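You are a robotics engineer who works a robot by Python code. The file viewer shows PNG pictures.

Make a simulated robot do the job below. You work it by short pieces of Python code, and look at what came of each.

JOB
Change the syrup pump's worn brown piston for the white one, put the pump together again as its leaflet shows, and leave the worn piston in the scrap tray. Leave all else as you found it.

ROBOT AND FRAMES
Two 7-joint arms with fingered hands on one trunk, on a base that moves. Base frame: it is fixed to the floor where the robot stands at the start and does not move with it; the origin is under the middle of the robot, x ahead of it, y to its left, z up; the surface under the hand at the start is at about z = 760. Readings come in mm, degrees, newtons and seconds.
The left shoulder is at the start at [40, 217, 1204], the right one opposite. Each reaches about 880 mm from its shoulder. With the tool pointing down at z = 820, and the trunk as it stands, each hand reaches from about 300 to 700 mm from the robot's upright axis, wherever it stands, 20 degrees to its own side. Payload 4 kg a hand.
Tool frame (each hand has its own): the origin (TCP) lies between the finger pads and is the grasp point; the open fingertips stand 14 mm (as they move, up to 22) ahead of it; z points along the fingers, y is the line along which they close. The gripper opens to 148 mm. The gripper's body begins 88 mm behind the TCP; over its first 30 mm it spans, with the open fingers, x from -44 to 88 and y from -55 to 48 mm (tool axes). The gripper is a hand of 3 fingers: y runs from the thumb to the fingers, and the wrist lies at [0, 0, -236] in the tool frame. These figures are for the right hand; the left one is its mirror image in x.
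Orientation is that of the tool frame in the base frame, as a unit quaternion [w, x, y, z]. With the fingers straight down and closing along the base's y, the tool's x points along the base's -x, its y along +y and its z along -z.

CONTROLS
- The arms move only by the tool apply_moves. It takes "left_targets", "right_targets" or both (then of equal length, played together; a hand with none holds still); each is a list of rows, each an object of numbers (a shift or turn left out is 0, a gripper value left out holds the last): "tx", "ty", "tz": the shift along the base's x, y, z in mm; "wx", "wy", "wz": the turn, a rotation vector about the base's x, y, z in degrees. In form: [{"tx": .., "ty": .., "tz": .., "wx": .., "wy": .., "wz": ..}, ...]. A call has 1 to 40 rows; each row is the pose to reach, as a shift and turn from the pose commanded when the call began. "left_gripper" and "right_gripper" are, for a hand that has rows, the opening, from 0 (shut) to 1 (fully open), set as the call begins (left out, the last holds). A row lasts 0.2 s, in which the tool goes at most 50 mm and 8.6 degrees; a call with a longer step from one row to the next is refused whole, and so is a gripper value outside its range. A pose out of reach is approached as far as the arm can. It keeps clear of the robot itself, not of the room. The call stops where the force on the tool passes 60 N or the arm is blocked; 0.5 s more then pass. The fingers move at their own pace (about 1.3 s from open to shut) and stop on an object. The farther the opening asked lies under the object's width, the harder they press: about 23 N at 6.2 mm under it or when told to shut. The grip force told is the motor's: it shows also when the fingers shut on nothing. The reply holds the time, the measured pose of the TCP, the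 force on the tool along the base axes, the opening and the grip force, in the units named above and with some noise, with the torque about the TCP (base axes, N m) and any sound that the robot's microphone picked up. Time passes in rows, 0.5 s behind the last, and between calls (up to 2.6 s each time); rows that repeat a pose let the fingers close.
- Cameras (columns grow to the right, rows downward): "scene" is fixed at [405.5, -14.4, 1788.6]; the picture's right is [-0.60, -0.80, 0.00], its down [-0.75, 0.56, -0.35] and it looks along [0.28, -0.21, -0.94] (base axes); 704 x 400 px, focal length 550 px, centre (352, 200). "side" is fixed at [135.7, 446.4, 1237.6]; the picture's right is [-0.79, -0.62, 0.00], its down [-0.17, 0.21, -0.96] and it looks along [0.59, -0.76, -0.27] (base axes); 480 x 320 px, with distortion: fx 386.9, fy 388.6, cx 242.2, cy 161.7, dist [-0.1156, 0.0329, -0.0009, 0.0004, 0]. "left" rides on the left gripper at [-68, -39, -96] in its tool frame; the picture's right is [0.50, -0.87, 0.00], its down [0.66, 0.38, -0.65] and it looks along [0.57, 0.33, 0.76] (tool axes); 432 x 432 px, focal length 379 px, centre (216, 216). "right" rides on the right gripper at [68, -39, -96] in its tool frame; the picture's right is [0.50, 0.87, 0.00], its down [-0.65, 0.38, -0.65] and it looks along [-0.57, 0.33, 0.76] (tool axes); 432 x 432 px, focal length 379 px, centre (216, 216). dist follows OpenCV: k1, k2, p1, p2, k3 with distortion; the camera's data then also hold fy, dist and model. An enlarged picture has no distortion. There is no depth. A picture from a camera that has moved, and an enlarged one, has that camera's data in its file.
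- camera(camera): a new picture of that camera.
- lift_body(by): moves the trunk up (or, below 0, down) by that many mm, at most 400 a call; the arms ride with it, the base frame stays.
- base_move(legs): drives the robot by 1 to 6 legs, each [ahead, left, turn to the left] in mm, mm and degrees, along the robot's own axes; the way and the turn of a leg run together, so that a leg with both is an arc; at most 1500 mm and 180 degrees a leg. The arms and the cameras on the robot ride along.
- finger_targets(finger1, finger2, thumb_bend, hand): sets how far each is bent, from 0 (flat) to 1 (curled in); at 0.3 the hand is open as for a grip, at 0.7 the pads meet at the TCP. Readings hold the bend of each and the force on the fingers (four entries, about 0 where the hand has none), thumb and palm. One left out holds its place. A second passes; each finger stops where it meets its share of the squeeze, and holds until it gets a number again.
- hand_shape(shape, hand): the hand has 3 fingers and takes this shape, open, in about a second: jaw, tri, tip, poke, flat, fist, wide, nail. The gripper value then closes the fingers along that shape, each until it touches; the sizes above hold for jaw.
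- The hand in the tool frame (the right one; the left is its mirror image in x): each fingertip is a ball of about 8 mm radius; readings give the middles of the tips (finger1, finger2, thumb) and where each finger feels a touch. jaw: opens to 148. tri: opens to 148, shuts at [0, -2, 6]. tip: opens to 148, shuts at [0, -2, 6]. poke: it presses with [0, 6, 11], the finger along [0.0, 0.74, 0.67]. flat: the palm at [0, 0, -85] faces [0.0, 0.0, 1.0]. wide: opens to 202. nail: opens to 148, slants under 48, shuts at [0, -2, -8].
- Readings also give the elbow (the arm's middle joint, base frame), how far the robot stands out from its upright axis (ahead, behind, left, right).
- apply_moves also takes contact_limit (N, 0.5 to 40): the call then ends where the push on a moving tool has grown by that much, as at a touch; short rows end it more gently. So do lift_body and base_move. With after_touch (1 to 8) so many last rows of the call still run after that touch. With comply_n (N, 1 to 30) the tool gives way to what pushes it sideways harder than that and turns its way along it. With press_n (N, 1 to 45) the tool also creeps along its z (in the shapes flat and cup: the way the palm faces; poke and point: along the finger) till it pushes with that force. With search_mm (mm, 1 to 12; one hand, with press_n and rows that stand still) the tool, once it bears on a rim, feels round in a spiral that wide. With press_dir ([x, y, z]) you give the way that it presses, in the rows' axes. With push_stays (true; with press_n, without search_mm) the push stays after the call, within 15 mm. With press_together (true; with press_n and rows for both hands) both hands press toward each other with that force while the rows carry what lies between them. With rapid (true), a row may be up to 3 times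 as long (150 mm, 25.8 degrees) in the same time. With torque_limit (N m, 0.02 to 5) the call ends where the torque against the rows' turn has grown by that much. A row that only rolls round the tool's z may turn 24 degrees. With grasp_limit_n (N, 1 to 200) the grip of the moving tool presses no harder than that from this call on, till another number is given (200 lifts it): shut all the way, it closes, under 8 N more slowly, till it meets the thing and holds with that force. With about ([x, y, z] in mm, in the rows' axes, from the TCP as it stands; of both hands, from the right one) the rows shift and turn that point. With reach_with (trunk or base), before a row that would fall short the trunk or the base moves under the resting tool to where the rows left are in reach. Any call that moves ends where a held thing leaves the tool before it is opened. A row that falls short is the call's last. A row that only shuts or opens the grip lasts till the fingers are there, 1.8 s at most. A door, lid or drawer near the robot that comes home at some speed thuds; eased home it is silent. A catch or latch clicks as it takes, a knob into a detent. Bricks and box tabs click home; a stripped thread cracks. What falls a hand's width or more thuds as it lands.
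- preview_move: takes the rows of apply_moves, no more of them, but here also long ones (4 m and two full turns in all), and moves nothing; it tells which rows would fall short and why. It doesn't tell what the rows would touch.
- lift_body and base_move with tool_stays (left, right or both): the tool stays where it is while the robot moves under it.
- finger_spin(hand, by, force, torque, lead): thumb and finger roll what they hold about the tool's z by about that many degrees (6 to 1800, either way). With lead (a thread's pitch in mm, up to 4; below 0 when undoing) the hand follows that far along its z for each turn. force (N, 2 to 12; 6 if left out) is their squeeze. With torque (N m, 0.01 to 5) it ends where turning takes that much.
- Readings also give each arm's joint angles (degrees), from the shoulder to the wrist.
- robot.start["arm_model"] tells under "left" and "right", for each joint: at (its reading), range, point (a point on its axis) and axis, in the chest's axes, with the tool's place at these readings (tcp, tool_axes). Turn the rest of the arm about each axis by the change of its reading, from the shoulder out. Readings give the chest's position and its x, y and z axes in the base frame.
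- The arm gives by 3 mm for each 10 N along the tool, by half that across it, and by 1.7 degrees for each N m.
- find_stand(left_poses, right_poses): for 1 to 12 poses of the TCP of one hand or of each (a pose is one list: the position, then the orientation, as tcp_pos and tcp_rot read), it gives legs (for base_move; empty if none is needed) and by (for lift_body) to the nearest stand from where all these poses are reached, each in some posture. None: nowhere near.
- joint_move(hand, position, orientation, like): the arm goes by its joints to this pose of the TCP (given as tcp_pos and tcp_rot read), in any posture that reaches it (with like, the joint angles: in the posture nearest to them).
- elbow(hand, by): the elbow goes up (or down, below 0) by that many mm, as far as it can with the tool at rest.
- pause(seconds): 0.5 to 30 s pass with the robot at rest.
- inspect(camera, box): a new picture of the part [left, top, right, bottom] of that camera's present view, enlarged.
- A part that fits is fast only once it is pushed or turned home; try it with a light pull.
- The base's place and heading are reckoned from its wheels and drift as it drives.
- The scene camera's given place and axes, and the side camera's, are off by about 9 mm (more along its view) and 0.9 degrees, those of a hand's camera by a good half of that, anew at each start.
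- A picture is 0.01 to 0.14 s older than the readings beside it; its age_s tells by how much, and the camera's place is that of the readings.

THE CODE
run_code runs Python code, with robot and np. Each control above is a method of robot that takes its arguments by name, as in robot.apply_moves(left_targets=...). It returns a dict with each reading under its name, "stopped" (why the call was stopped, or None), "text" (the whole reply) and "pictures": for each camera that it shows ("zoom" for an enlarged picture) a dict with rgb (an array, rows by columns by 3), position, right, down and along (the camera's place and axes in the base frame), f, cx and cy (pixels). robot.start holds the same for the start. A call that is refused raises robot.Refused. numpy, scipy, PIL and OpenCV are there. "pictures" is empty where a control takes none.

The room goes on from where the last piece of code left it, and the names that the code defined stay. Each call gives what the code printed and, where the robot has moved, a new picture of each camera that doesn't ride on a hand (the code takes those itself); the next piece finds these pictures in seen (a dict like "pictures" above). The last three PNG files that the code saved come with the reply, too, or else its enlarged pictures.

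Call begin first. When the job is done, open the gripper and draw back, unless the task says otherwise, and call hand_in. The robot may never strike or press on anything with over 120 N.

Request:
begin()

```text
The code runs in /workdir/runs/start0.
time: 0.0
left_tcp_pos: [500.3, 80.2, 1171.6]
left_tcp_rot: [-0.001, 0.0, 1.0, 0.0]
left_force: [-0.4, -0.3, 0.5]
left_moment: [0.02, 0.01, -0.02]
left_finger_gap: 148.0
left_finger_force: 0.0
left_shape: jaw
left_bend: [0.3, 0.3, 0.3]
left_finger forces: [0.0, 0.1, 0.0, 0.0, 0.0, 0.0]
left_fingertips: [[-70.7, 41.4, 6.3], [71.1, 41.0, 6.0], [-0.1, -81.9, 6.1]]
left_joint angles: [116.4, 20.8, -93.4, 85.1, -107.6, 121.2, -66.3]
left_elbow: [356.3, 315.7, 1358.5]
right_tcp_pos: [385.3, -291.5, 1135.4]
right_tcp_rot: [-0.001, 0.0, 1.0, 0.001]
right_force: [-0.6, -0.6, -0.3]
right_moment: [0.04, 0.0, 0.01]
right_finger_gap: 148.1
right_finger_force: 0.0
right_shape: jaw
right_bend: [0.3, 0.3, 0.3]
right_finger forces: [0.0, 0.0, 0.0, 0.0, 0.0, 0.0]
right_fingertips: [[71.0, 40.9, 5.8], [-71.1, 40.7, 5.1], [0.3, -82.2, 6.7]]
right_joint angles: [-18.3, 142.6, 20.8, 118.7, -67.5, 75.1, 105.9]
right_elbow: [160.1, -431.2, 1478.7]
trunk travel left (down, up): [-375.0, 131.0]
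robot x, y, heading: [-0.4, -1.8, 0.1]
stands out: [595.0, 276.0, 384.0, 510.0]
chest position: [5.8, -0.4, 1204.1]
chest axes: [[1.0, 0.0, -0.0041], [0.0, 1.0, 0.0008], [0.0041, -0.0008, 1.0]]
at 0 s; pictures: scene, side
```

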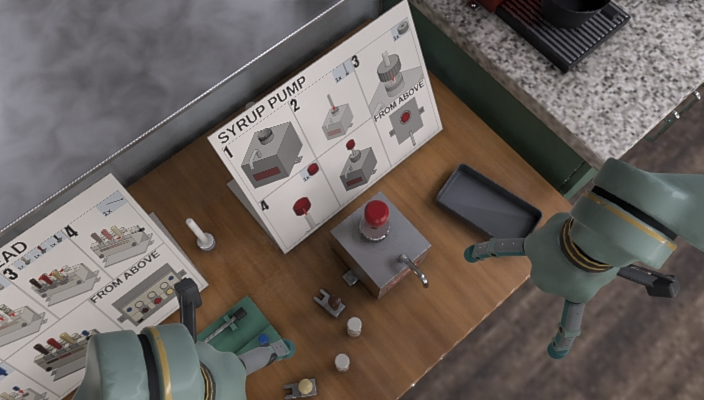

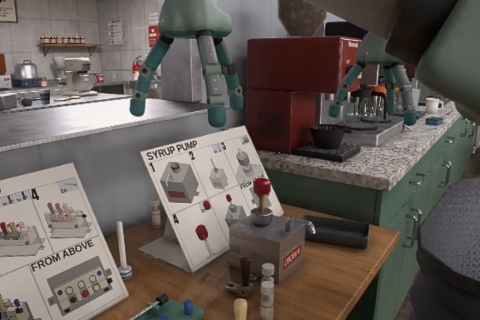

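```python
from PIL import Image
def save(p,n):
    Image.fromarray(np.asarray(p['rgb']).astype(np.uint8)).save(n)
def zoom(cam,box,n):
    r=robot.inspect(camera=cam,box=box); p=r['pictures']['zoom']; save(p,n); print(n,p['rgb'].shape); return p
a=zoom('scene',[200,0,450,260],'a.png')
b=zoom('scene',[300,170,460,330],'b.png')
c=zoom('side',[130,120,330,320],'c.png')
print(robot.start.keys())
print({k:v for k,v in a.items() if k!='rgb'})
```

```text
a.png (400, 704, 3)
b.png (400, 704, 3)
c.png (320, 480, 3)
dict_keys(['stopped', 'text', 'time', 'left_tcp_pos', 'left_tcp_rot', 'left_force', 'left_moment', 'left_finger_gap', 'left_finger_force', 'left_shape', 'left_bend', 'left_finger forces', 'left_fingertips', 'left_joint angles', 'left_elbow', 'right_tcp_pos', 'right_tcp_rot', 'right_force', 'right_moment', 'right_finger_gap', 'right_finger_force', 'right_shape', 'right_bend', 'right_finger forces', 'right_fingertips', 'right_joint angles', 'right_elbow', 'trunk travel left (down, up)', 'robot x, y, heading', 'stands out', 'chest position', 'chest axes', 'pictures', 'arm_model'])
{'position': array([ 405.5,  -14.4, 1788.6]), 'right': array([-0.5966, -0.8026,  0.    ]), 'down': array([-0.7506,  0.558 , -0.3539]), 'along': array([ 0.284 , -0.2111, -0.9353]), 'f': 845.4, 'cx': 393.5, 'cy': 307.7, 'age_s': 0.042}
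at 0 s; pictures: a.png, b.png, c.png
```

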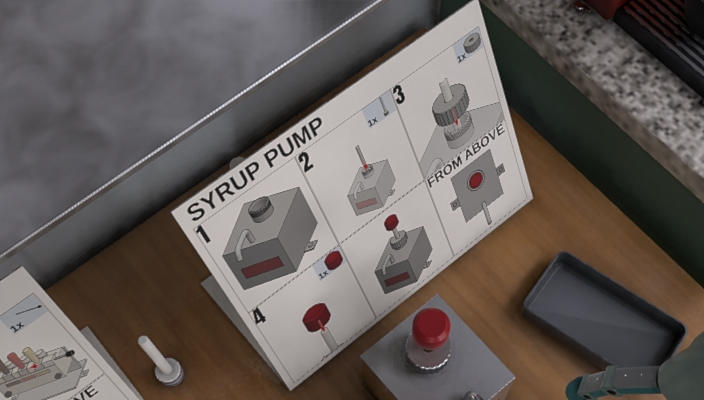

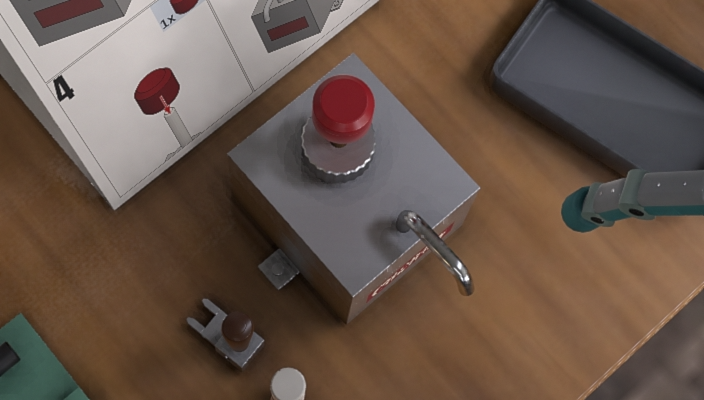

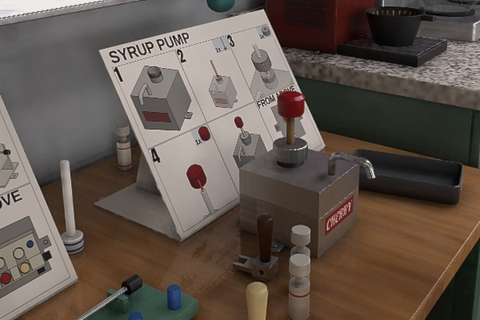

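```python
a=zoom('scene',[320,10,440,110],'a.png')
b=zoom('scene',[270,50,390,150],'b.png')
c=zoom('scene',[250,130,400,240],'c.png')
```

```text
a.png (400, 704, 3)
b.png (400, 704, 3)
c.png (400, 704, 3)
at 0 s; pictures: a.png, b.png, c.png
```

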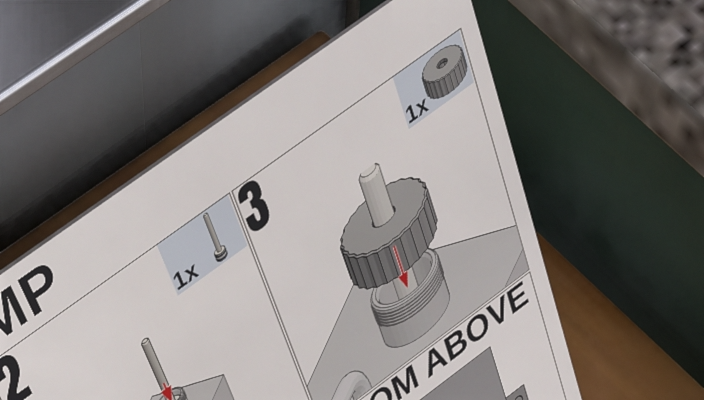

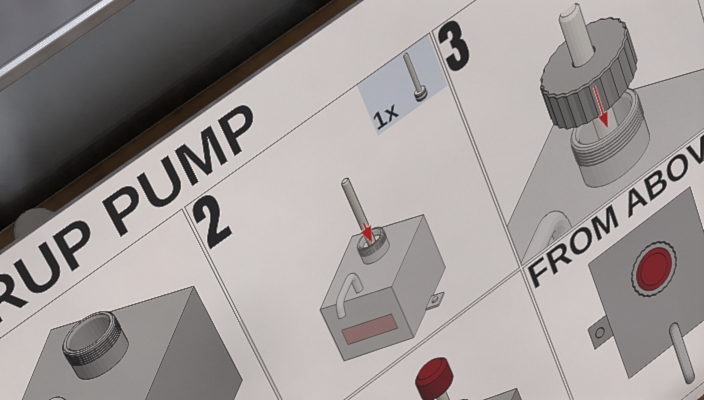

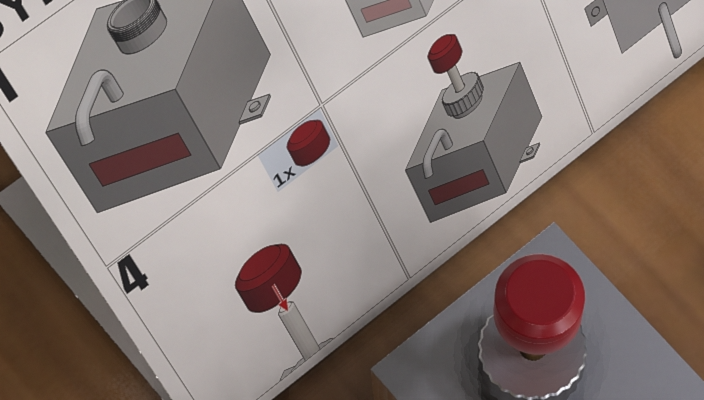

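```python
a=zoom('side',[222,170,312,240],'a.png')
b=zoom('side',[90,215,170,290],'b.png')
c=zoom('side',[205,245,295,320],'c.png')
```

```text
a.png (320, 480, 3)
b.png (320, 480, 3)
c.png (320, 480, 3)
at 0 s; pictures: a.png, b.png, c.png
```

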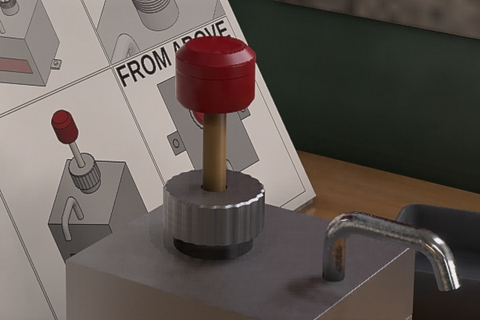

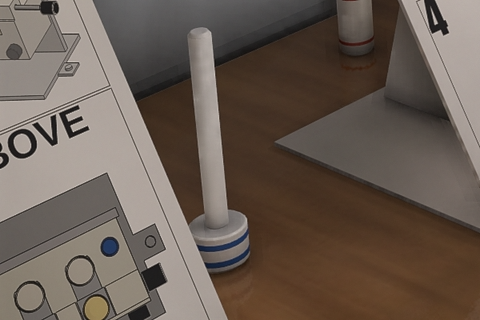

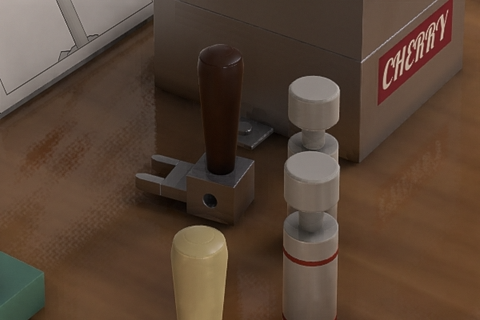

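```python
l=robot.camera(camera='left')['pictures']['left']; save(l,'a.png')
r=robot.camera(camera='right')['pictures']['right']; save(r,'b.png')
print({k:v for k,v in l.items() if k!='rgb'})
print({k:v for k,v in r.items() if k!='rgb'})
print(robot.start['arm_model'])
```

```text
{'position': array([ 568.9,   40.8, 1268.5]), 'right': array([-4.988e-01, -8.667e-01, -2.000e-04]), 'down': array([-0.6544,  0.3764,  0.6559]), 'along': array([-0.5683,  0.3273, -0.7549]), 'f': 379.3, 'cx': 216.0, 'cy': 216.0, 'age_s': 0.041}
{'position': array([ 317.4, -332.6, 1232.4]), 'right': array([-0.5005,  0.8657,  0.0043]), 'down': array([0.6571, 0.3766, 0.6528]), 'along': array([ 0.5636,  0.3296, -0.7574]), 'f': 379.3, 'cx': 216.0, 'cy': 216.0, 'age_s': 0.039}
{'left': {'at': [116.42, 20.8, -93.35, 85.14, -107.6, 121.25, -66.28], 'range': [[-66.0, 170.0], [-23.0, 147.0], [-147.0, 147.0], [2.0, 144.0], [-164.0, 164.0], [-164.0, 164.0], [-172.0, 172.0]], 'point': [[35.1, 147.4, 0.8], [35.1, 217.6, 0.8], [126.6, 256.5, 46.7], [350.5, 319.3, 157.1], [411.4, 252.4, 182.0], [489.3, 82.5, 209.0], [489.7, 82.4, 154.0]], 'axis': [[0.0, -1.0, 0.0008], [-0.4486, 0.0008, 0.8937], [-0.8355, -0.3554, -0.4191], [0.4293, 0.0539, -0.9016], [-0.4126, 0.8996, -0.1427], [0.3443, 0.7935, 0.5019], [-0.0072, 0.001, 1.0]], 'slides': [False, False, False, False, False, False, False], 'tcp': [491.0, 82.2, -26.7], 'tool_axes': [[-1.0, -0.0006, -0.0072], [-0.0006, 1.0, -0.001], [0.0072, -0.001, -1.0]]}, 'right': {'at': [-18.26, 142.62, 20.83, 118.73, -67.49, 75.15, 105.89], 'range': [[-66.0, 170.0], [-23.0, 147.0], [-147.0, 147.0], [2.0, 144.0], [-164.0, 164.0], [-164.0, 164.0], [-172.0, 172.0]], 'point': [[35.1, -145.4, 1.1], [35.1, -215.5, 1.2], [62.0, -282.0, 84.0], [153.6, -428.5, 274.8], [237.9, -392.5, 254.6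], [373.8, -290.7, 172.0], [374.2, -290.6, 117.0]], 'axis': [[0.0, -1.0, 0.0008], [-0.9509, 0.0003, 0.3095], [0.2459, -0.6064, 0.7562], [-0.1625, 0.7433, 0.6489], [0.7197, 0.5392, -0.4373], [-0.2338, 0.8329, -0.5017], [0.0069, 0.0002, -1.0]], 'slides': [False, False, False, False, False, False, False], 'tcp': [375.5, -290.6, -63.6], 'tool_axes': [[-1.0, -0.0004, -0.0069], [-0.0004, 1.0, 0.0002], [0.0069, 0.0002, -1.0]]}}
at 0 s; pictures: a.png, b.png
```

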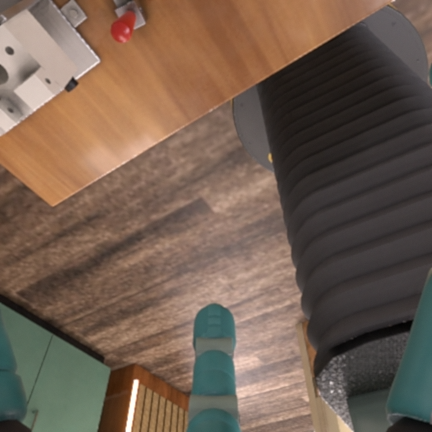

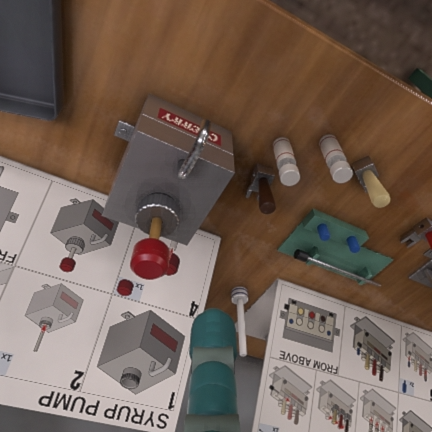

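```python
import cv2
def ray(p,u,v):
    if 'dist' in p and p.get('dist') is not None:
        K=np.array([[p['f'],0,p['cx']],[0,p.get('fy',p['f']),p['cy']],[0,0,1]])
        x,y=cv2.undistortPoints(np.array([[[u,v]]],float),K,np.array(p['dist'],float))[0,0]
    else:
        x=(u-p['cx'])/p['f']; y=(v-p['cy'])/p['f']
    d=np.array(p['along'])+x*np.array(p['right'])+y*np.array(p['down'])
    return np.array(p['position'],float), d/np.linalg.norm(d)
def onz(p,u,v,z):
    o,d=ray(p,u,v); return o+d*(z-o[2])/d[2]
def tri(*obs):
    A=np.zeros((3,3));b=np.zeros(3);R=[]
    for p,u,v in obs:
        o,d=ray(p,u,v);M=np.eye(3)-np.outer(d,d);A+=M;b+=M@o;R.append((o,M))
    X=np.linalg.solve(A,b)
    return X.round(1),[round(float(np.linalg.norm(M@(X-o))),1) for o,M in R]
def proj(p,X):
    d=np.array(X,float)-np.array(p['position']);z=d@np.array(p['along'])
    return np.array([p['cx']+p['f']*(d@np.array(p['right']))/z,p['cy']+p['f']*(d@np.array(p['down']))/z])
a=zoom('right',[100,170,220,290],'a.png')
b=zoom('right',[200,260,300,360],'b.png')
S0=robot.start['pictures']['scene'];D0=robot.start['pictures']['side'];R0=r
print({k:v for k,v in D0.items() if k!='rgb'})
print('knob top',tri((S0,376.5,210),(D0,262,180),(R0,150,261)))
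print('knob top',tri((S0,376.5,210),(R0,150,261)))
print('piston top',tri((S0,189.5,220.5),(D0,119.5,222),(R0,243,354)))
print('piston base',tri((S0,206,241),(D0,125.5,268),(R0,239.5,295)))
for n,uv in dict(t1=(463,164),t2=(543,211),t3=(436,203),t4=(520,250)).items(): print(n,onz(S0,*uv,775))
```

```text
a.png (432, 432, 3)
b.png (432, 432, 3)
{'position': array([ 135.7,  446.4, 1237.6]), 'right': array([-0.7871, -0.6169,  0.    ]), 'down': array([-0.1683,  0.2147, -0.9621]), 'along': array([ 0.5935, -0.7572, -0.2728]), 'f': 386.9, 'cx': 242.2, 'cy': 161.7, 'fy': 388.6, 'dist': array([-0.1156,  0.0329, -0.0009,  0.0004,  0.    ]), 'model': 'radial', 'age_s': 0.042}
knob top (array([ 618.3, -234.4,  954. ]), [10.6, 6.3, 6.4])
knob top (array([ 628.9, -232.5,  937.3]), [4.8, 4.8])
piston top (array([815.7,  19.4, 889.9]), [10.8, 7.0, 7.6])
piston base (array([813.5,  18.4, 772.3]), [13.4, 7.1, 8.0])
t1 [ 641.8220526  -469.77765244  775.        ]
t2 [ 471.7582155  -529.49514658  775.        ]
t3 [ 609.57798364 -372.09384317  775.        ]
t4 [ 440.38824605 -439.43796584  775.        ]
at 0 s; pictures: a.png, b.png
```

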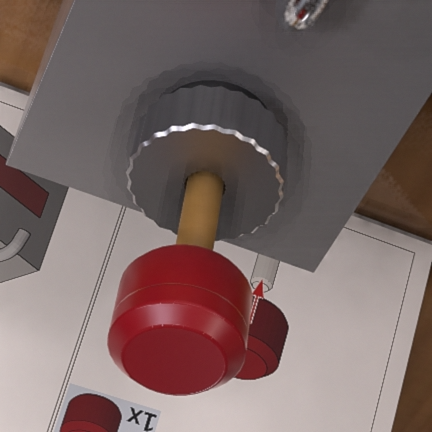

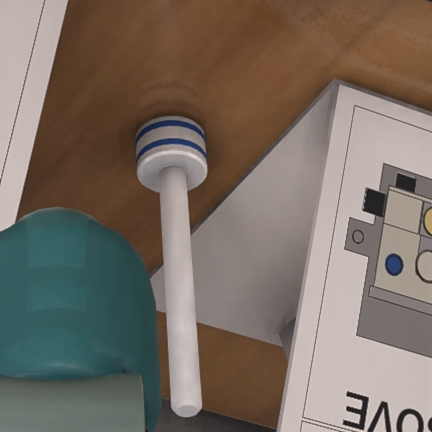

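```python
def topmap(p,z,x0,x1,y0,y1,s=1.0,name='a.png',grid=100):
    xs=np.arange(x1,x0,-1/s);ys=np.arange(y1,y0,-1/s)
    Y,X=np.meshgrid(ys,xs)
    P=np.stack([X,Y,np.full_like(X,z)],-1)-np.array(p['position'])
    zz=P@np.array(p['along'])
    u=p['cx']+p['f']*(P@np.array(p['right']))/zz;v=p['cy']+p['f']*(P@np.array(p['down']))/zz
    im=cv2.remap(np.asarray(p['rgb']).astype(np.uint8),u.astype(np.float32),v.astype(np.float32),cv2.INTER_CUBIC)
    im=np.ascontiguousarray(im)
    for gx in np.arange(np.ceil(x0/grid)*grid,x1,grid):
        rr=int((x1-gx)*s);cv2.line(im,(0,rr),(im.shape[1],rr),(255,255,0),1);cv2.putText(im,str(int(gx)),(2,rr-2),0,0.4,(0,255,255),1)
    for gy in np.arange(np.ceil(y0/grid)*grid,y1,grid):
        cc=int((y1-gy)*s);cv2.line(im,(cc,0),(cc,im.shape[0]),(255,255,0),1);cv2.putText(im,str(int(gy)),(cc+2,12),0,0.4,(0,255,255),1)
    Image.fromarray(im).save(name)
topmap(S0,760,250,1000,-650,350,1.0,'a.png')
topmap(R0,760,250,1000,-650,350,1.0,'b.png')
c=zoom('side',[0,60,400,320],'c.png')
```

```text
c.png (320, 480, 3)
at 0 s; pictures: a.png, b.png, c.png
```

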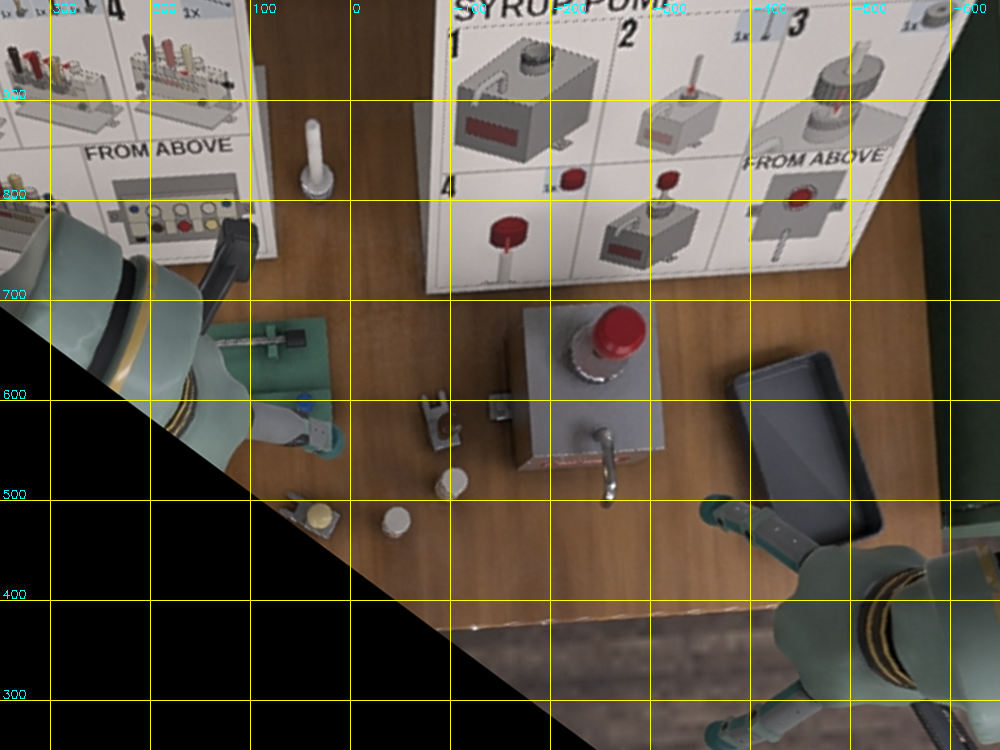

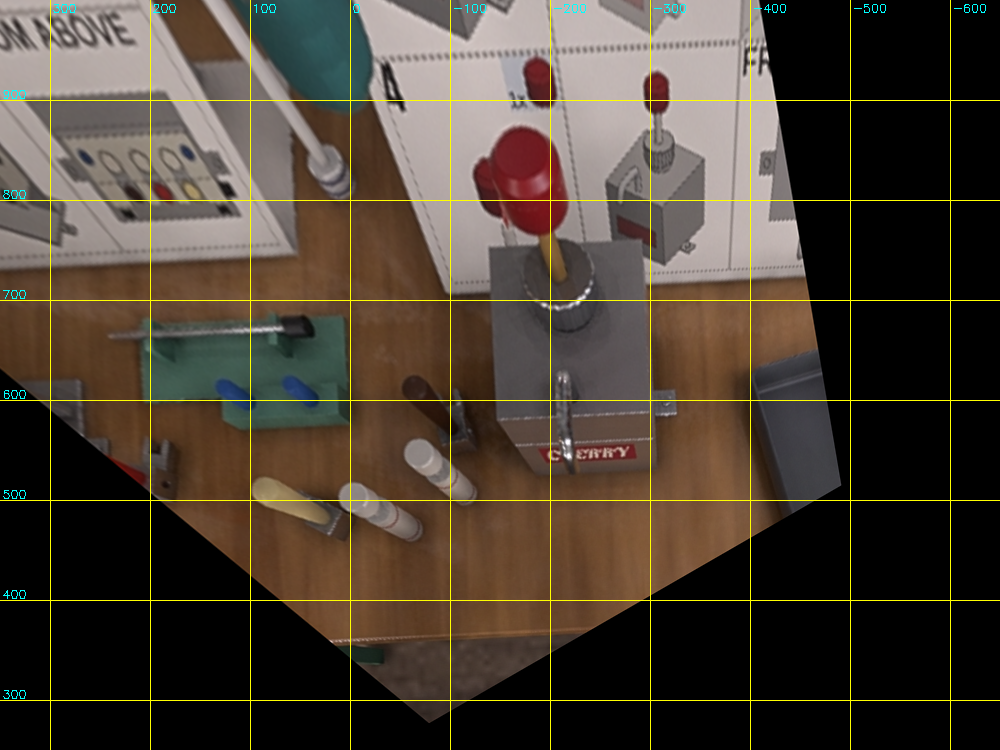

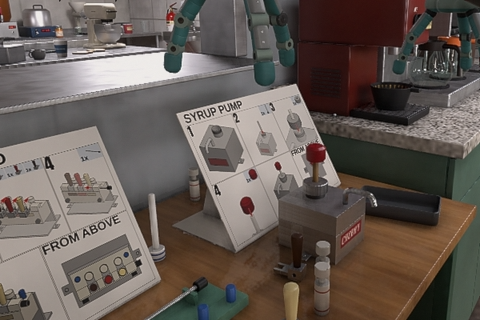

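```python
from scipy.spatial.transform import Rotation as Rot
def q2R(q): return Rot.from_quat([q[1],q[2],q[3],q[0]])
def R2q(R):
    x,y,z,w=R.as_quat(); return [float(w),float(x),float(y),float(z)]
RD=Rot.from_matrix(np.array([[-1,0,0],[0,1,0],[0,0,-1]],float))
def Ryaw(a): return Rot.from_euler('z',a,degrees=True)*RD
def yaw_of(R):
    M=(R*RD.inv()).as_matrix(); return float(np.degrees(np.arctan2(M[1,0],M[0,0])))
last=dict(robot.start)
cmd={h:[np.array(last[h+'_tcp_pos'],float),q2R(last[h+'_tcp_rot'])] for h in('left','right')}
def sync(h): cmd[h]=[np.array(last[h+'_tcp_pos'],float),q2R(last[h+'_tcp_rot'])]
def upd(r):
    for k,v in r.items():
        if k!='pictures': last[k]=v
    return r
def show(h='right',r=None):
    r=r or last
    R=q2R(r[h+'_tcp_rot']); z=R.apply([0,0,1])
    print(f"t={r['time']} {h} pos={np.round(r[h+'_tcp_pos'],1)} yaw={yaw_of(R):.1f} zax={z.round(3)} F={np.round(r[h+'_force'],1)} M={np.round(r[h+'_moment'],2)} gap={r[h+'_finger_gap']} gf={r[h+'_finger_force']} ff={r.get(h+'_finger forces')} J={np.round(r[h+'_joint angles'],0)} stop={r.get('stopped')}")
    for ln in r.get('text','').split('\n'):
        if any(w in ln.lower() for w in('sound','heard','click','thud','short','crack')): print('   >>',ln)
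def mkrows(h,pos=None,R=None,step=40,astep=7,hold=0,n=None):
    p0,R0_=cmd[h]
    pos=p0 if pos is None else np.array(pos,float); R=R0_ if R is None else R
    d=pos-p0; w=np.degrees((R*R0_.inv()).as_rotvec())
    if n is None: n=max(1,int(np.ceil(max(np.linalg.norm(d)/step,np.linalg.norm(w)/astep))))
    rows=[dict(zip(['tx','ty','tz','wx','wy','wz'],map(float,np.r_[d,w]*(i+1)/n))) for i in range(n)]
    rows+= [rows[-1]]*hold
    return rows,pos,R
def go(h,pos=None,R=None,grip=None,step=40,astep=7,hold=1,n=None,quiet=False,**kw):
    rows,pos,R=mkrows(h,pos,R,step,astep,hold,n)
    a={h+'_targets':rows}
    if grip is not None: a[h+'_gripper']=float(grip)
    r=upd(robot.apply_moves(**a,**kw))
    if r['stopped'] or 'press_n' in kw or 'comply_n' in kw: sync(h)
    else:
        cmd[h]=[pos,R]
        if np.linalg.norm(np.array(r[h+'_tcp_pos'])-pos)>8: print('!! off target',np.array(r[h+'_tcp_pos'])-pos)
    if not quiet: show(h,r)
    return r
def pv(h,pos=None,R=None):
    rows,_,_=mkrows(h,pos,R)
    r=robot.preview_move(**{h+'_targets':rows}); print(r['text']); return r
print('leaflet TL',tri((S0,207,137),(D0,140.5,148.5)))
print('leaflet TR',tri((S0,408,0),(D0,245,125)))
print('leaflet BL',tri((S0,286,253),(D0,192,273),(R0,221,237)))
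print('leaflet2 TR',tri((S0,110,173),(D0,74,164)))
print('leaflet2 BR',tri((S0,208,286),(D0,129,295),(R0,278,279)))
print('wall top',[onz(S0,u,v,z).round() for (u,v) in[(100,168),(300,32)] for z in (950,1000)])
pv('right',[520,-280,1080],Ryaw(0))
```

```text
leaflet TL (array([ 846.3,  -73.3, 1030.4]), [7.6, 7.6])
leaflet TR (array([ 871.2, -492. , 1019.3]), [8.8, 8.8])
leaflet BL (array([707.6, -88. , 753.7]), [8.6, 5.4, 5.7])
leaflet2 TR (array([ 885.4,   73.5, 1021.6]), [10.1, 10.1])
leaflet2 BR (array([742.6,  63.3, 759.6]), [12.4, 6.9, 8.8])
wall top [array([957., 100., 950.]), array([ 924.,   93., 1000.]), array([ 983., -324.,  950.]), array([ 949., -306., 1000.])]
every row is in reach
right fingertips at the last pose, as now bent (base frame): [[447.0, -239.0, 1075.0], [589.0, -239.0, 1076.0], [518.0, -362.0, 1076.0]]
at 0 s; pictures: scene, side
```

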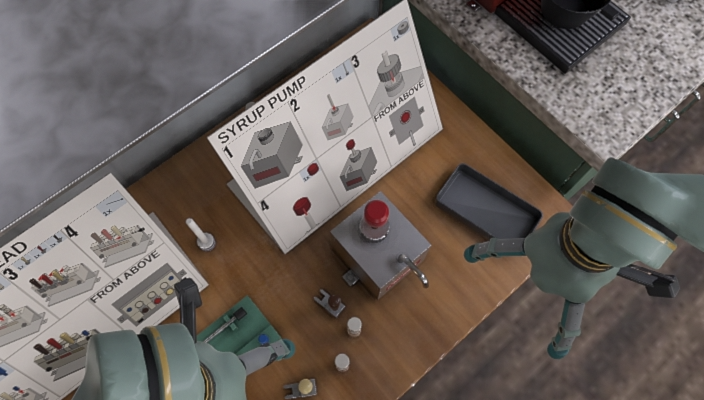

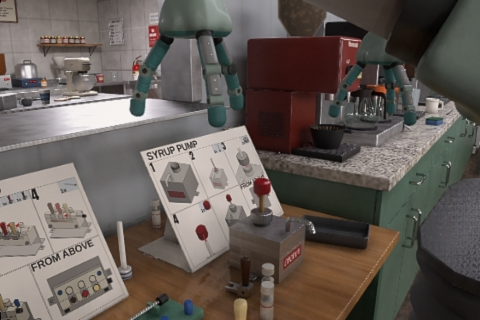

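```python
views={}
def snap(name,h='right',fn=None):
    r=robot.camera(camera=h); upd(r); p=r['pictures'][h]
    p=dict(p); p['tcp']=np.array(last[h+'_tcp_pos'],float); p['R']=q2R(last[h+'_tcp_rot']); views[name]=p
    if fn: save(p,fn)
    return p
def zsnap(name,box,h='right',fn=None):
    r=robot.inspect(camera=h,box=[int(b) for b in box]); p=dict(r['pictures']['zoom']); upd(r)
    hh=h if h in('left','right') else 'right'
    p['tcp']=np.array(last[hh+'_tcp_pos'],float); p['R']=q2R(last[hh+'_tcp_rot']); views[name]=p
    if fn: save(p,fn)
    return p
def zat(name,X,half,h='right',fn=None):
    p=snap(name+'_f',h); u,v=proj(p,X)
    u=np.clip(u,half,432-half);v=np.clip(v,half,432-half)
    return zsnap(name,[u-half,v-half,u+half,v+half],h,fn)
print(robot.camera(camera='right').keys())
go('right',[545,-300,1060],Ryaw(0),hold=3)
snap('v0',fn='a.png')
go('right',[625,-320,1060],Ryaw(50),hold=3)
snap('v1',fn='b.png')
go('right',[535,-200,1060],Ryaw(-45),hold=3)
snap('v2',fn='c.png')
```

```text
dict_keys(['stopped', 'text', 'taken', 'pictures'])
t=2.8 right pos=[ 543.3 -300.6 1061.6] yaw=-0.0 zax=[-0.002 -0.002 -1.   ] F=[-0.1  0.   0. ] M=[ 0.    0.01 -0.01] gap=148.1 gf=0.2 ff=[0.0, 0.1, 0.0, 0.1, 0.0, 0.0] J=[-51. 144.  40.  87. -80.  83.  97.] stop=None
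!! off target [-15.8   3.3   1.9]
t=4.9 right pos=[ 609.2 -316.7 1061.9] yaw=41.7 zax=[ 0.005  0.004 -1.   ] F=[-0.1  0.  -0.3] M=[ 0.01 -0.03  0.01] gap=148.1 gf=0.1 ff=[0.0, 0.0, 0.0, 0.0, 0.1, 0.0] J=[-66. 146.  58.  64. -95.  99.  41.] stop=None
   >> right hand out of reach, approached as far as the arm can: row 7 (row 7: joint 1, 2 at its end (1 is at the shoulder); short by 4.0 mm and 2.0 degrees)
!! off target [-16.5   3.    2.4]
t=8.4 right pos=[ 518.5 -197.  1062.4] yaw=-53.4 zax=[-0.    -0.004 -1.   ] F=[ 0.2 -0.5 -0.1] M=[ 0.02 -0.02  0.02] gap=148.1 gf=0.0 ff=[0.1, 0.1, 0.0, 0.0, 0.1, 0.1] J=[-64. 145.  66.  95. -99.  97. 168.] stop=None
at 8 s; pictures: scene, side, a.png, b.png, c.png
```

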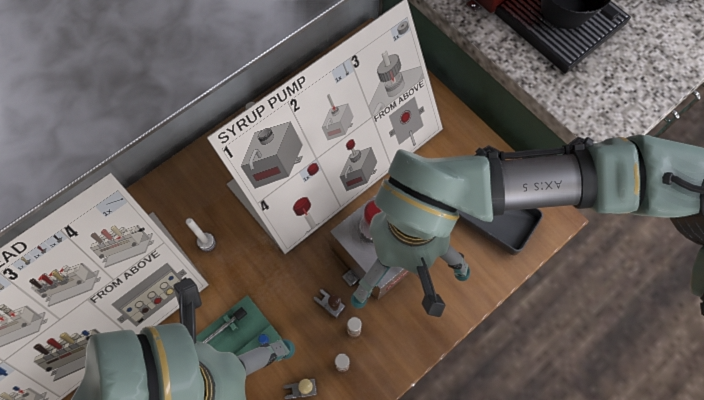

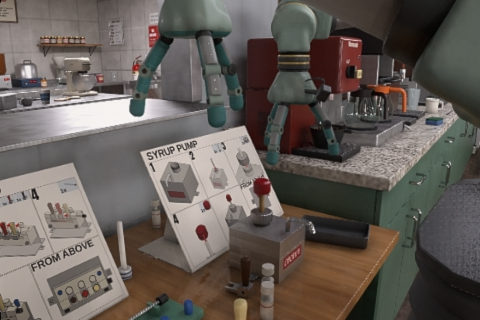

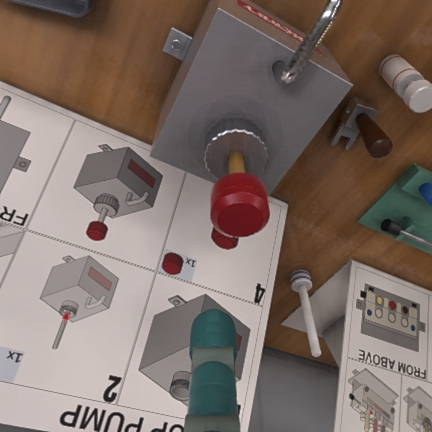

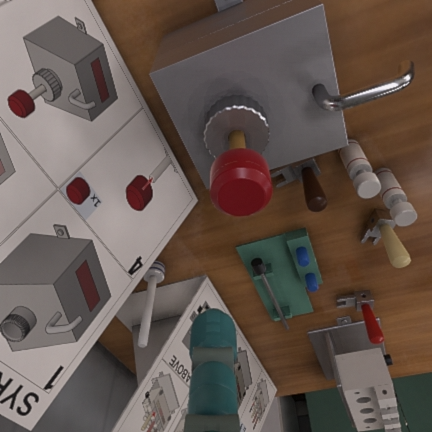

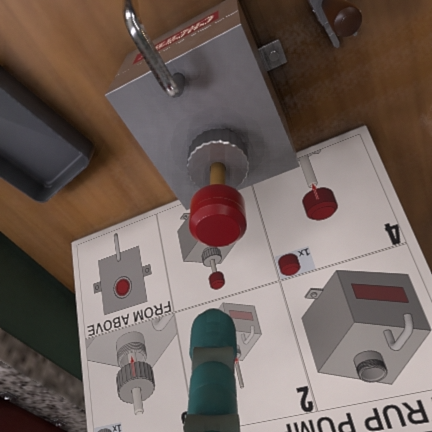

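```python
_go=go
def go(h,*a,**k):
    r=_go(h,*a,**k)
    if 'out of reach' in r['text'] or 'short by' in r['text']: sync(h)
    return r
sync('right')
go('right',[330,-330,1080],Ryaw(0),hold=1)
go('right',[290,-350,930],Ryaw(0),hold=3)
snap('u0',fn='a.png')
print(last['text'])
print(robot.find_stand(right_poses=[[625,-235,890]+R2q(Ryaw(0)),[625,-235,1060]+R2q(Ryaw(0)),[814,18,870]+R2q(Ryaw(0)),[540,-450,850]+R2q(Ryaw(0))])['text'])
print(robot.find_stand(left_poses=[[814,18,870]+R2q(Ryaw(0)),[625,-235,1060]+R2q(Ryaw(0))])['text'])
```

```text
t=10.7 right pos=[ 329.9 -330.3 1080. ] yaw=0.3 zax=[-0.004 -0.004 -1.   ] F=[0.6 0.8 0.7] M=[0.   0.01 0.02] gap=148.1 gf=0.0 ff=[0.0, 0.1, 0.1, 0.0, 0.1, 0.0] J=[ -39.  111.   54.  132. -103.  107.  113.] stop=None
t=12.7 right pos=[ 290.8 -350.6  928.9] yaw=0.2 zax=[ 0.    -0.002 -1.   ] F=[-0.4 -0.3  0.5] M=[ 0.01  0.02 -0.01] gap=148.1 gf=0.1 ff=[0.0, 0.1, 0.0, 0.1, 0.1, 0.0] J=[ -52.  103.   36.  141. -123.   88.  126.] stop=None
taken
legs: [[75.0, 0.0, 0.0], [0.0, 0.0, 60.0]]
by: 0.0
legs: [[75.0, 0.0, 0.0], [0.0, 0.0, -60.0]]
by: -100.0
at 13 s; pictures: scene, side, a.png
```

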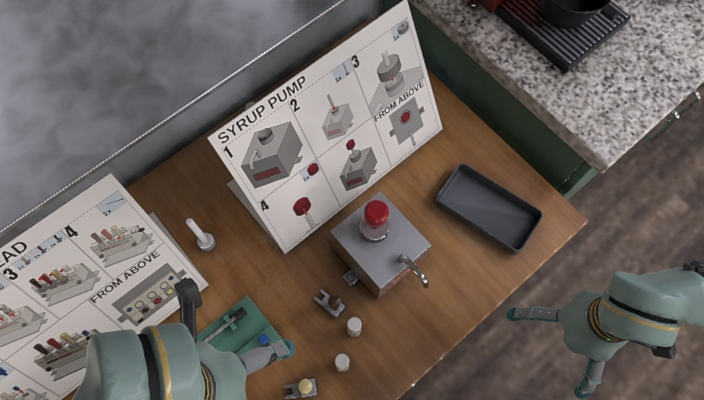

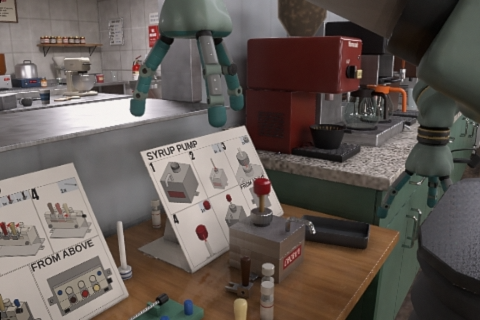

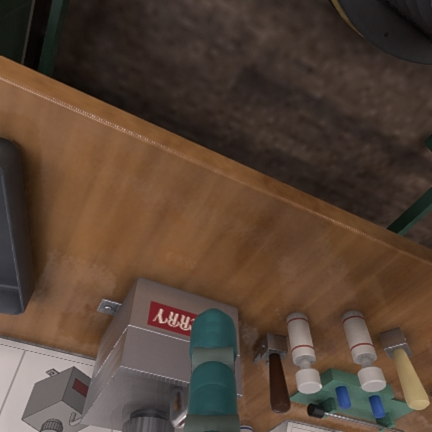

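```python
def axdist(p,u,v,c=(0,0)):
    o,d=ray(p,u,v); dd=d[:2]/np.linalg.norm(d[:2]); oo=o[:2]-np.array(c)
    t=-oo@dd; return (abs(oo[0]*dd[1]-oo[1]*dd[0]).round(), (o+d*t/np.linalg.norm(d[:2])).round())
for uv in[(258,90),(275,170),(295,260),(308,320),(315,370),(232,115),(425,50),(365,25)]: print(uv,axdist(l,*uv))
u0=views['u0']
for uv in[(332,3),(360,40),(400,60),(430,65),(395,230),(430,198),(428,145),(45,75),(60,5)]: print(uv,onz(u0,*uv,0).round(),onz(u0,*uv,200).round(),onz(u0,*uv,700).round())
AM=robot.start['arm_model']
def fk(h,q):
    m=AM[h]; T=np.eye(4); pts=[]
    for i in range(7):
        ax=np.array(m['axis'][i]);ax/=np.linalg.norm(ax);pt=np.array(m['point'][i])
        pts.append(T[:3,:3]@pt+T[:3,3])
        Rm=Rot.from_rotvec(ax*np.radians(q[i]-m['at'][i])).as_matrix()
        A=np.eye(4);A[:3,:3]=Rm;A[:3,3]=pt-Rm@pt;T=T@A
    return T[:3,:3]@np.array(m['tcp'])+T[:3,3], T[:3,:3]@np.array(m['tool_axes']).T, pts
from scipy.optimize import least_squares
def ik(h,pos,R,q0,base=(0,0,0),cz=1204,w=0.02):
    Rb=Rot.from_euler('z',base[2],degrees=True)
    p=Rb.inv().apply(np.array(pos,float)-np.array([base[0],base[1],cz]))-np.array([6,0,0]); Rt=Rb.inv()*R
    rg=np.array(AM[h]['range']); q0=np.clip(q0,rg[:,0]+1,rg[:,1]-1)
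    def f(q):
        a,b,_=fk(h,q); return np.r_[a-p,np.degrees((Rot.from_matrix(b)*Rt.inv()).as_rotvec())*5,w*(q-q0)]
    s=least_squares(f,q0,bounds=(rg[:,0],rg[:,1]))
    return s.x.round(0),round(float(np.linalg.norm(s.fun[:6])),1),(Rb.apply(fk(h,s.x)[2][3]+[6,0,0])+[base[0],base[1],cz]).round()
print(fk('right',last['right_joint angles'])[0]+last['chest position'],last['right_tcp_pos'],last['chest position'])
for base in[(150,0,0),(170,0,20),(170,-50,30),(150,-50,40)]:
    print(base)
    for P in([625,-235,890],[625,-235,1060],[814,18,870],[814,18,1060],[540,-450,850]):
        print('  ',P,ik('right',P,Ryaw(0),np.array([110,25,-90,85,-107,120,60]),base), ik('right',P,Ryaw(0),np.array([110,25,90,85,107,120,60]),base))
```

```text
(258, 90) (np.float64(184.0), array([ 46., 178.,  17.]))
(275, 170) (np.float64(182.0), array([ 46., 176., 498.]))
(295, 260) (np.float64(180.0), array([ 44., 174., 793.]))
(308, 320) (np.float64(179.0), array([ 44., 174., 921.]))
(315, 370) (np.float64(184.0), array([  47.,  178., 1004.]))
(232, 115) (np.float64(274.0), array([114., 249., 251.]))
(425, 50) (np.float64(245.0), array([ 120., -213.,  429.]))
(365, 25) (np.float64(203.0), array([  86., -184.,   63.]))
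(332, 3) [260. -48.   0.] [ 253. -115.  200.] [ 234. -282.  700.]
(360, 40) [288.  70.   0.] [275. -20. 200.] [ 243. -245.  700.]
(400, 60) [272. 197.   0.] [262.  82. 200.] [ 238. -205.  700.]
(430, 65) [241. 275.   0.] [237. 145. 200.] [ 228. -180.  700.]
(395, 230) [710. 654.   0.] [615. 450. 200.] [377. -59. 700.]
(430, 198) [544. 643.   0.] [481. 441. 200.] [324. -63. 700.]
(428, 145) [408. 468.   0.] [371. 301. 200.] [ 281. -118.  700.]
(45, 75) [ 784. -601.    0.] [ 674. -560.  200.] [ 400. -458.  700.]
(60, 5) [ 595. -612.    0.] [ 522. -569.  200.] [ 340. -461.  700.]
[ 286.78890403 -349.87851438  932.03982145] [290.8, -350.6, 928.9] [4.3, -1.2, 1203.5]
(150, 0, 0)
   [625, -235, 890] (array([  78.,   46.,  -88.,  106., -132.,  104.,  117.]), 0.0, array([ 460., -459., 1151.])) (array([ 46., -23.,  38.,  98.,  56., 164., -29.]), 41.8, array([454., -90., 984.]))
   [625, -235, 1060] (array([ 100.,   46.,  -88.,  105., -121.,  120.,  109.]), 0.0, array([ 461., -458., 1256.])) (array([ 86., -23.,  66.,  89.,  19., 164., -49.]), 79.1, array([ 538.,  -98., 1192.]))
   [814, 18, 870] (array([  81.,  -16.,  -94.,   11., -118.,   94.,   89.]), 20.8, array([ 530.,  -88., 1150.])) (array([ 85., -23., 145.,  11.,   9.,  88.,  81.]), 20.8, array([ 530.,  -89., 1149.]))
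   [814, 18, 1060] (array([  99.,  -16.,  -97.,   11., -118.,  116.,   78.]), 19.7, array([ 531.,  -88., 1255.])) (array([102., -23., 145.,  11.,   3., 110.,  71.]), 19.7, array([ 531.,  -89., 1255.]))
   [540, -450, 850] (array([  81.,   76., -102.,  107., -123.,   84.,   98.]), 0.0, array([ 303., -564., 1182.])) (array([ 86.,  -9., 108., 107.,  74.,  88., -35.]), 0.0, array([ 554., -184., 1169.]))
(170, 0, 20)
   [625, -235, 890] (array([  82.,   77.,  -98.,  126., -129.,   94.,  132.]), 0.0, array([ 504., -479., 1187.])) (array([ 93., -20., 110., 126.,  74.,  87., -22.]), 0.0, array([ 579.,   27., 1212.]))
   [625, -235, 1060] (array([ 106.,   77.,  -90.,  125., -122.,  126.,  115.]), 0.0, array([ 503., -479., 1237.])) (array([100., -23.,  83., 125.,  38., 114., -31.]), 0.1, array([ 563.,   37., 1273.]))
   [814, 18, 870] (array([  79.,   26.,  -89.,   64., -128.,  100.,  118.]), 0.0, array([ 643., -200., 1144.])) (array([ 63., -23.,  50.,  64.,  80., 128.,  36.]), 0.0, array([ 538.,   34., 1065.]))
   [814, 18, 1060] (array([ 100.,   26.,  -92.,   65., -122.,  118.,  109.]), 0.0, array([ 644., -201., 1264.])) (array([ 82., -23.,  51.,  64.,  41., 164.,   4.]), 1.8, array([ 565.,   43., 1176.]))
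   [540, -450, 850] (array([ 101.,  113., -121.,  119., -130.,   88.,   93.]), 0.0, array([ 294., -553., 1168.])) (array([ 87.,  19., 113., 119.,  78.,  86., -55.]), 0.0, array([ 647., -208., 1175.]))
(170, -50, 30)
   [625, -235, 890] (array([  86.,   84., -104.,  133., -130.,   92.,  143.]), 0.0, array([ 550., -495., 1194.])) (array([ 93., -16., 111., 133.,  77.,  87., -23.]), 0.0, array([ 586.,   28., 1212.]))
   [625, -235, 1060] (array([ 108.,   84.,  -89.,  132., -122.,  129.,  124.]), 0.0, array([ 550., -495., 1228.])) (array([123., -18., 105., 132.,  45.,  79.,  -8.]), 0.0, array([ 532.,   10., 1393.]))
   [814, 18, 870] (array([  78.,   35.,  -87.,   71., -129.,  100.,  125.]), 0.0, array([ 674., -221., 1142.])) (array([ 91., -23., 114.,  71.,  57.,  81.,  51.]), 0.0, array([ 555.,   59., 1203.]))
   [814, 18, 1060] (array([ 100.,   35.,  -91.,   71., -124.,  120.,  116.]), 0.0, array([ 676., -222., 1259.])) (array([ 87., -23.,  65.,  71.,  43., 145.,  16.]), 0.1, array([ 555.,   59., 1199.]))
   [540, -450, 850] (array([ 103.,  128., -120.,  128., -137.,   95.,   95.]), 0.0, array([ 299., -577., 1146.])) (array([ 86.,  27., 115., 128.,  82.,  87., -63.]), 0.0, array([ 678., -223., 1173.]))
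(150, -50, 40)
   [625, -235, 890] (array([ 100.,  100., -117.,  134., -132.,   94.,  137.]), 0.0, array([ 528., -490., 1186.])) (array([ 93.,  -1., 111., 134.,  77.,  87., -29.]), 0.0, array([ 614.,   30., 1213.]))
   [625, -235, 1060] (array([ 111.,   98.,  -87.,  133., -130.,  140.,  113.]), 0.0, array([ 539., -483., 1199.])) (array([123.,  -5.,  98., 133.,  46.,  76., -11.]), 0.0, array([ 553.,   12., 1404.]))
   [814, 18, 870] (array([  77.,   50.,  -87.,   77., -126.,   98.,  127.]), 0.0, array([ 680., -223., 1150.])) (array([ 78., -16.,  89.,  77.,  68., 104.,  36.]), 0.0, array([ 545.,   91., 1132.]))
   [814, 18, 1060] (array([ 101.,   50.,  -92.,   77., -126.,  121.,  116.]), 0.0, array([ 681., -224., 1255.])) (array([102., -16.,  94.,  77.,  42., 112.,  32.]), 0.0, array([ 545.,   91., 1279.]))
   [540, -450, 850] (array([ 101.,  141., -115.,  124., -137.,   97.,   87.]), 0.0, array([ 283., -547., 1139.])) (array([ 88.,  42., 116., 124.,  81.,  84., -64.]), 0.0, array([ 683., -231., 1184.]))
at 13 s; pictures: none, as the robot has not moved
```

```python
B=(125,-150,-25)
for P in([625,-235,880],[625,-235,1080],[814,18,860],[814,18,1060],[540,-450,850],[450,-300,775],[620,-350,775]):
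    print('  ',P,ik('left',P,Ryaw(90),np.array([100,25,-90,85,-107,110,0]),B))
go('right',[320,-330,1100],Ryaw(0))
r=upd(robot.base_move(legs=[[0,0,-25]])); print(r['stopped'],r['robot x, y, heading'])
c,s=np.cos(np.radians(25)),np.sin(np.radians(25))
r=upd(robot.base_move(legs=[[125*c+150*s,125*s-150*c,0]])); print(r['text'])
sync('left');sync('right')
```

```text
[625, -235, 880] (array([  77.,   31.,  -88.,  100., -134.,  105.,   60.]), 0.0, array([ 614.,   43., 1136.]))
   [625, -235, 1080] (array([ 102.,   31.,  -87.,   99., -119.,  120.,   53.]), 0.0, array([ 614.,   41., 1275.]))
   [814, 18, 860] (array([  81.,   52.,  -95.,   67., -117.,   91.,   14.]), 0.0, array([ 590.,  171., 1162.]))
   [814, 18, 1060] (array([ 106.,   52., -102.,   69., -120.,  116.,    2.]), 0.0, array([ 584.,  175., 1269.]))
   [540, -450, 850] (array([  76.,   -5.,  -92.,   67., -134.,  102.,   66.]), 0.0, array([ 547., -173., 1119.]))
   [450, -300, 775] (array([  58.,   15.,  -90.,  109., -158.,  112.,   82.]), 0.0, array([ 560.,  -43., 1017.]))
   [620, -350, 775] (array([  69.,   10.,  -91.,   71., -136.,   94.,   59.]), 0.0, array([ 578.,  -81., 1075.]))
t=14.6 right pos=[ 321.1 -332.5 1098.9] yaw=0.1 zax=[ 0.    -0.002 -1.   ] F=[0.7 0.7 0.5] M=[-0.05 -0.01  0.01] gap=148.1 gf=0.1 ff=[0.0, 0.1, 0.0, 0.1, 0.1, 0.0] J=[-29. 113.  46. 132. -98. 105. 112.] stop=None
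None [1.8, -0.4, -25.1]
time: 18.6
left_tcp_pos: [612.7, -293.7, 1170.2]
left_tcp_rot: [-0.002, 0.217, 0.976, 0.003]
left_force: [0.8, 0.2, 0.0]
left_moment: [0.01, 0.0, -0.01]
left_finger_gap: 148.0
left_finger_force: 0.0
left_shape: jaw
left_bend: [0.3, 0.3, 0.3]
left_finger forces: [0.1, 0.0, 0.0, 0.1, 0.0, 0.0]
left_fingertips: [[-70.7, 41.4, 6.3], [71.1, 41.0, 6.0], [-0.1, -81.9, 6.1]]
left_joint angles: [116.4, 20.8, -93.5, 84.9, -107.6, 121.3, -66.5]
left_elbow: [582.9, -15.7, 1358.4]
right_tcp_pos: [274.9, -589.3, 1097.9]
right_tcp_rot: [-0.002, 0.215, 0.977, 0.001]
right_force: [-0.6, -0.7, -0.1]
right_moment: [-0.02, -0.02, 0.0]
right_finger_gap: 148.1
right_finger_force: 0.1
right_shape: jaw
right_bend: [0.3, 0.3, 0.3]
right_finger forces: [0.0, 0.0, 0.0, 0.0, 0.0, 0.0]
right_fingertips: [[71.0, 40.9, 5.8], [-71.1, 40.7, 5.1], [0.3, -82.2, 6.7]]
right_joint angles: [-28.7, 113.4, 45.8, 131.8, -98.4, 105.3, 112.2]
right_elbow: [13.9, -701.0, 1338.1]
trunk travel left (down, up): [-375.0, 130.0]
robot x, y, heading: [124.0, -147.4, -25.3]
stands out: [598.0, 276.0, 382.0, 622.0]
chest position: [128.7, -155.4, 1203.2]
chest axes: [[0.9051, -0.4252, -0.0055], [0.4252, 0.9051, 0.002], [0.0041, -0.0041, 1.0]]
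at 19 s; pictures: scene, side
```

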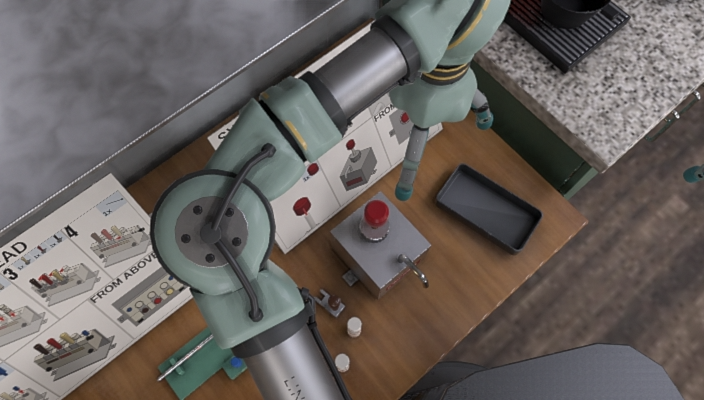

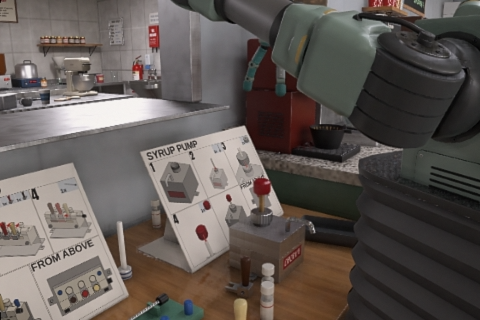

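```python
H='left'
T=np.array([625,-235.])
def viewpose(psi,off,z,T=T):
    az=np.radians(150+psi); return [T[0]-off*np.cos(az),T[1]-off*np.sin(az),z]
for i,(psi,off,z) in enumerate([(-25,70,1080),(35,60,1080),(95,80,1060)]):
    go(H,viewpose(psi,off,z),Ryaw(psi),hold=4)
    snap('c%d'%i,H,'abc'[i]+'.png')
```

```text
t=21.1 left pos=[ 663.8 -289.2 1083.2] yaw=-25.2 zax=[ 0.002  0.002 -1.   ] F=[-0.5  0.1  0.5] M=[-0.03  0.   -0.02] gap=148.0 gf=0.0 ff=[0.0, 0.0, 0.0, 0.1, 0.1, 0.1] J=[ 107.   23.  -97.   82. -111.  112.  -68.] stop=None
t=23.7 left pos=[ 681.7 -225.4 1082.2] yaw=35.1 zax=[ 0.002  0.001 -1.   ] F=[-0.2  0.3  0. ] M=[0.   0.   0.04] gap=148.0 gf=0.0 ff=[0.0, 0.1, 0.0, 0.1, 0.0, 0.1] J=[ 104.   32.  -92.   88. -118.  118.  -13.] stop=None
t=26.4 left pos=[ 657.3 -158.6 1062.3] yaw=94.9 zax=[ 0.007  0.007 -1.   ] F=[0.3 0.6 0.3] M=[ 0.01 -0.03  0.01] gap=148.0 gf=0.1 ff=[0.1, 0.0, 0.1, 0.0, 0.0, 0.0] J=[  98.   43.  -84.  104. -126.  125.   48.] stop=None
at 26 s; pictures: scene, side, a.png, b.png, c.png
```

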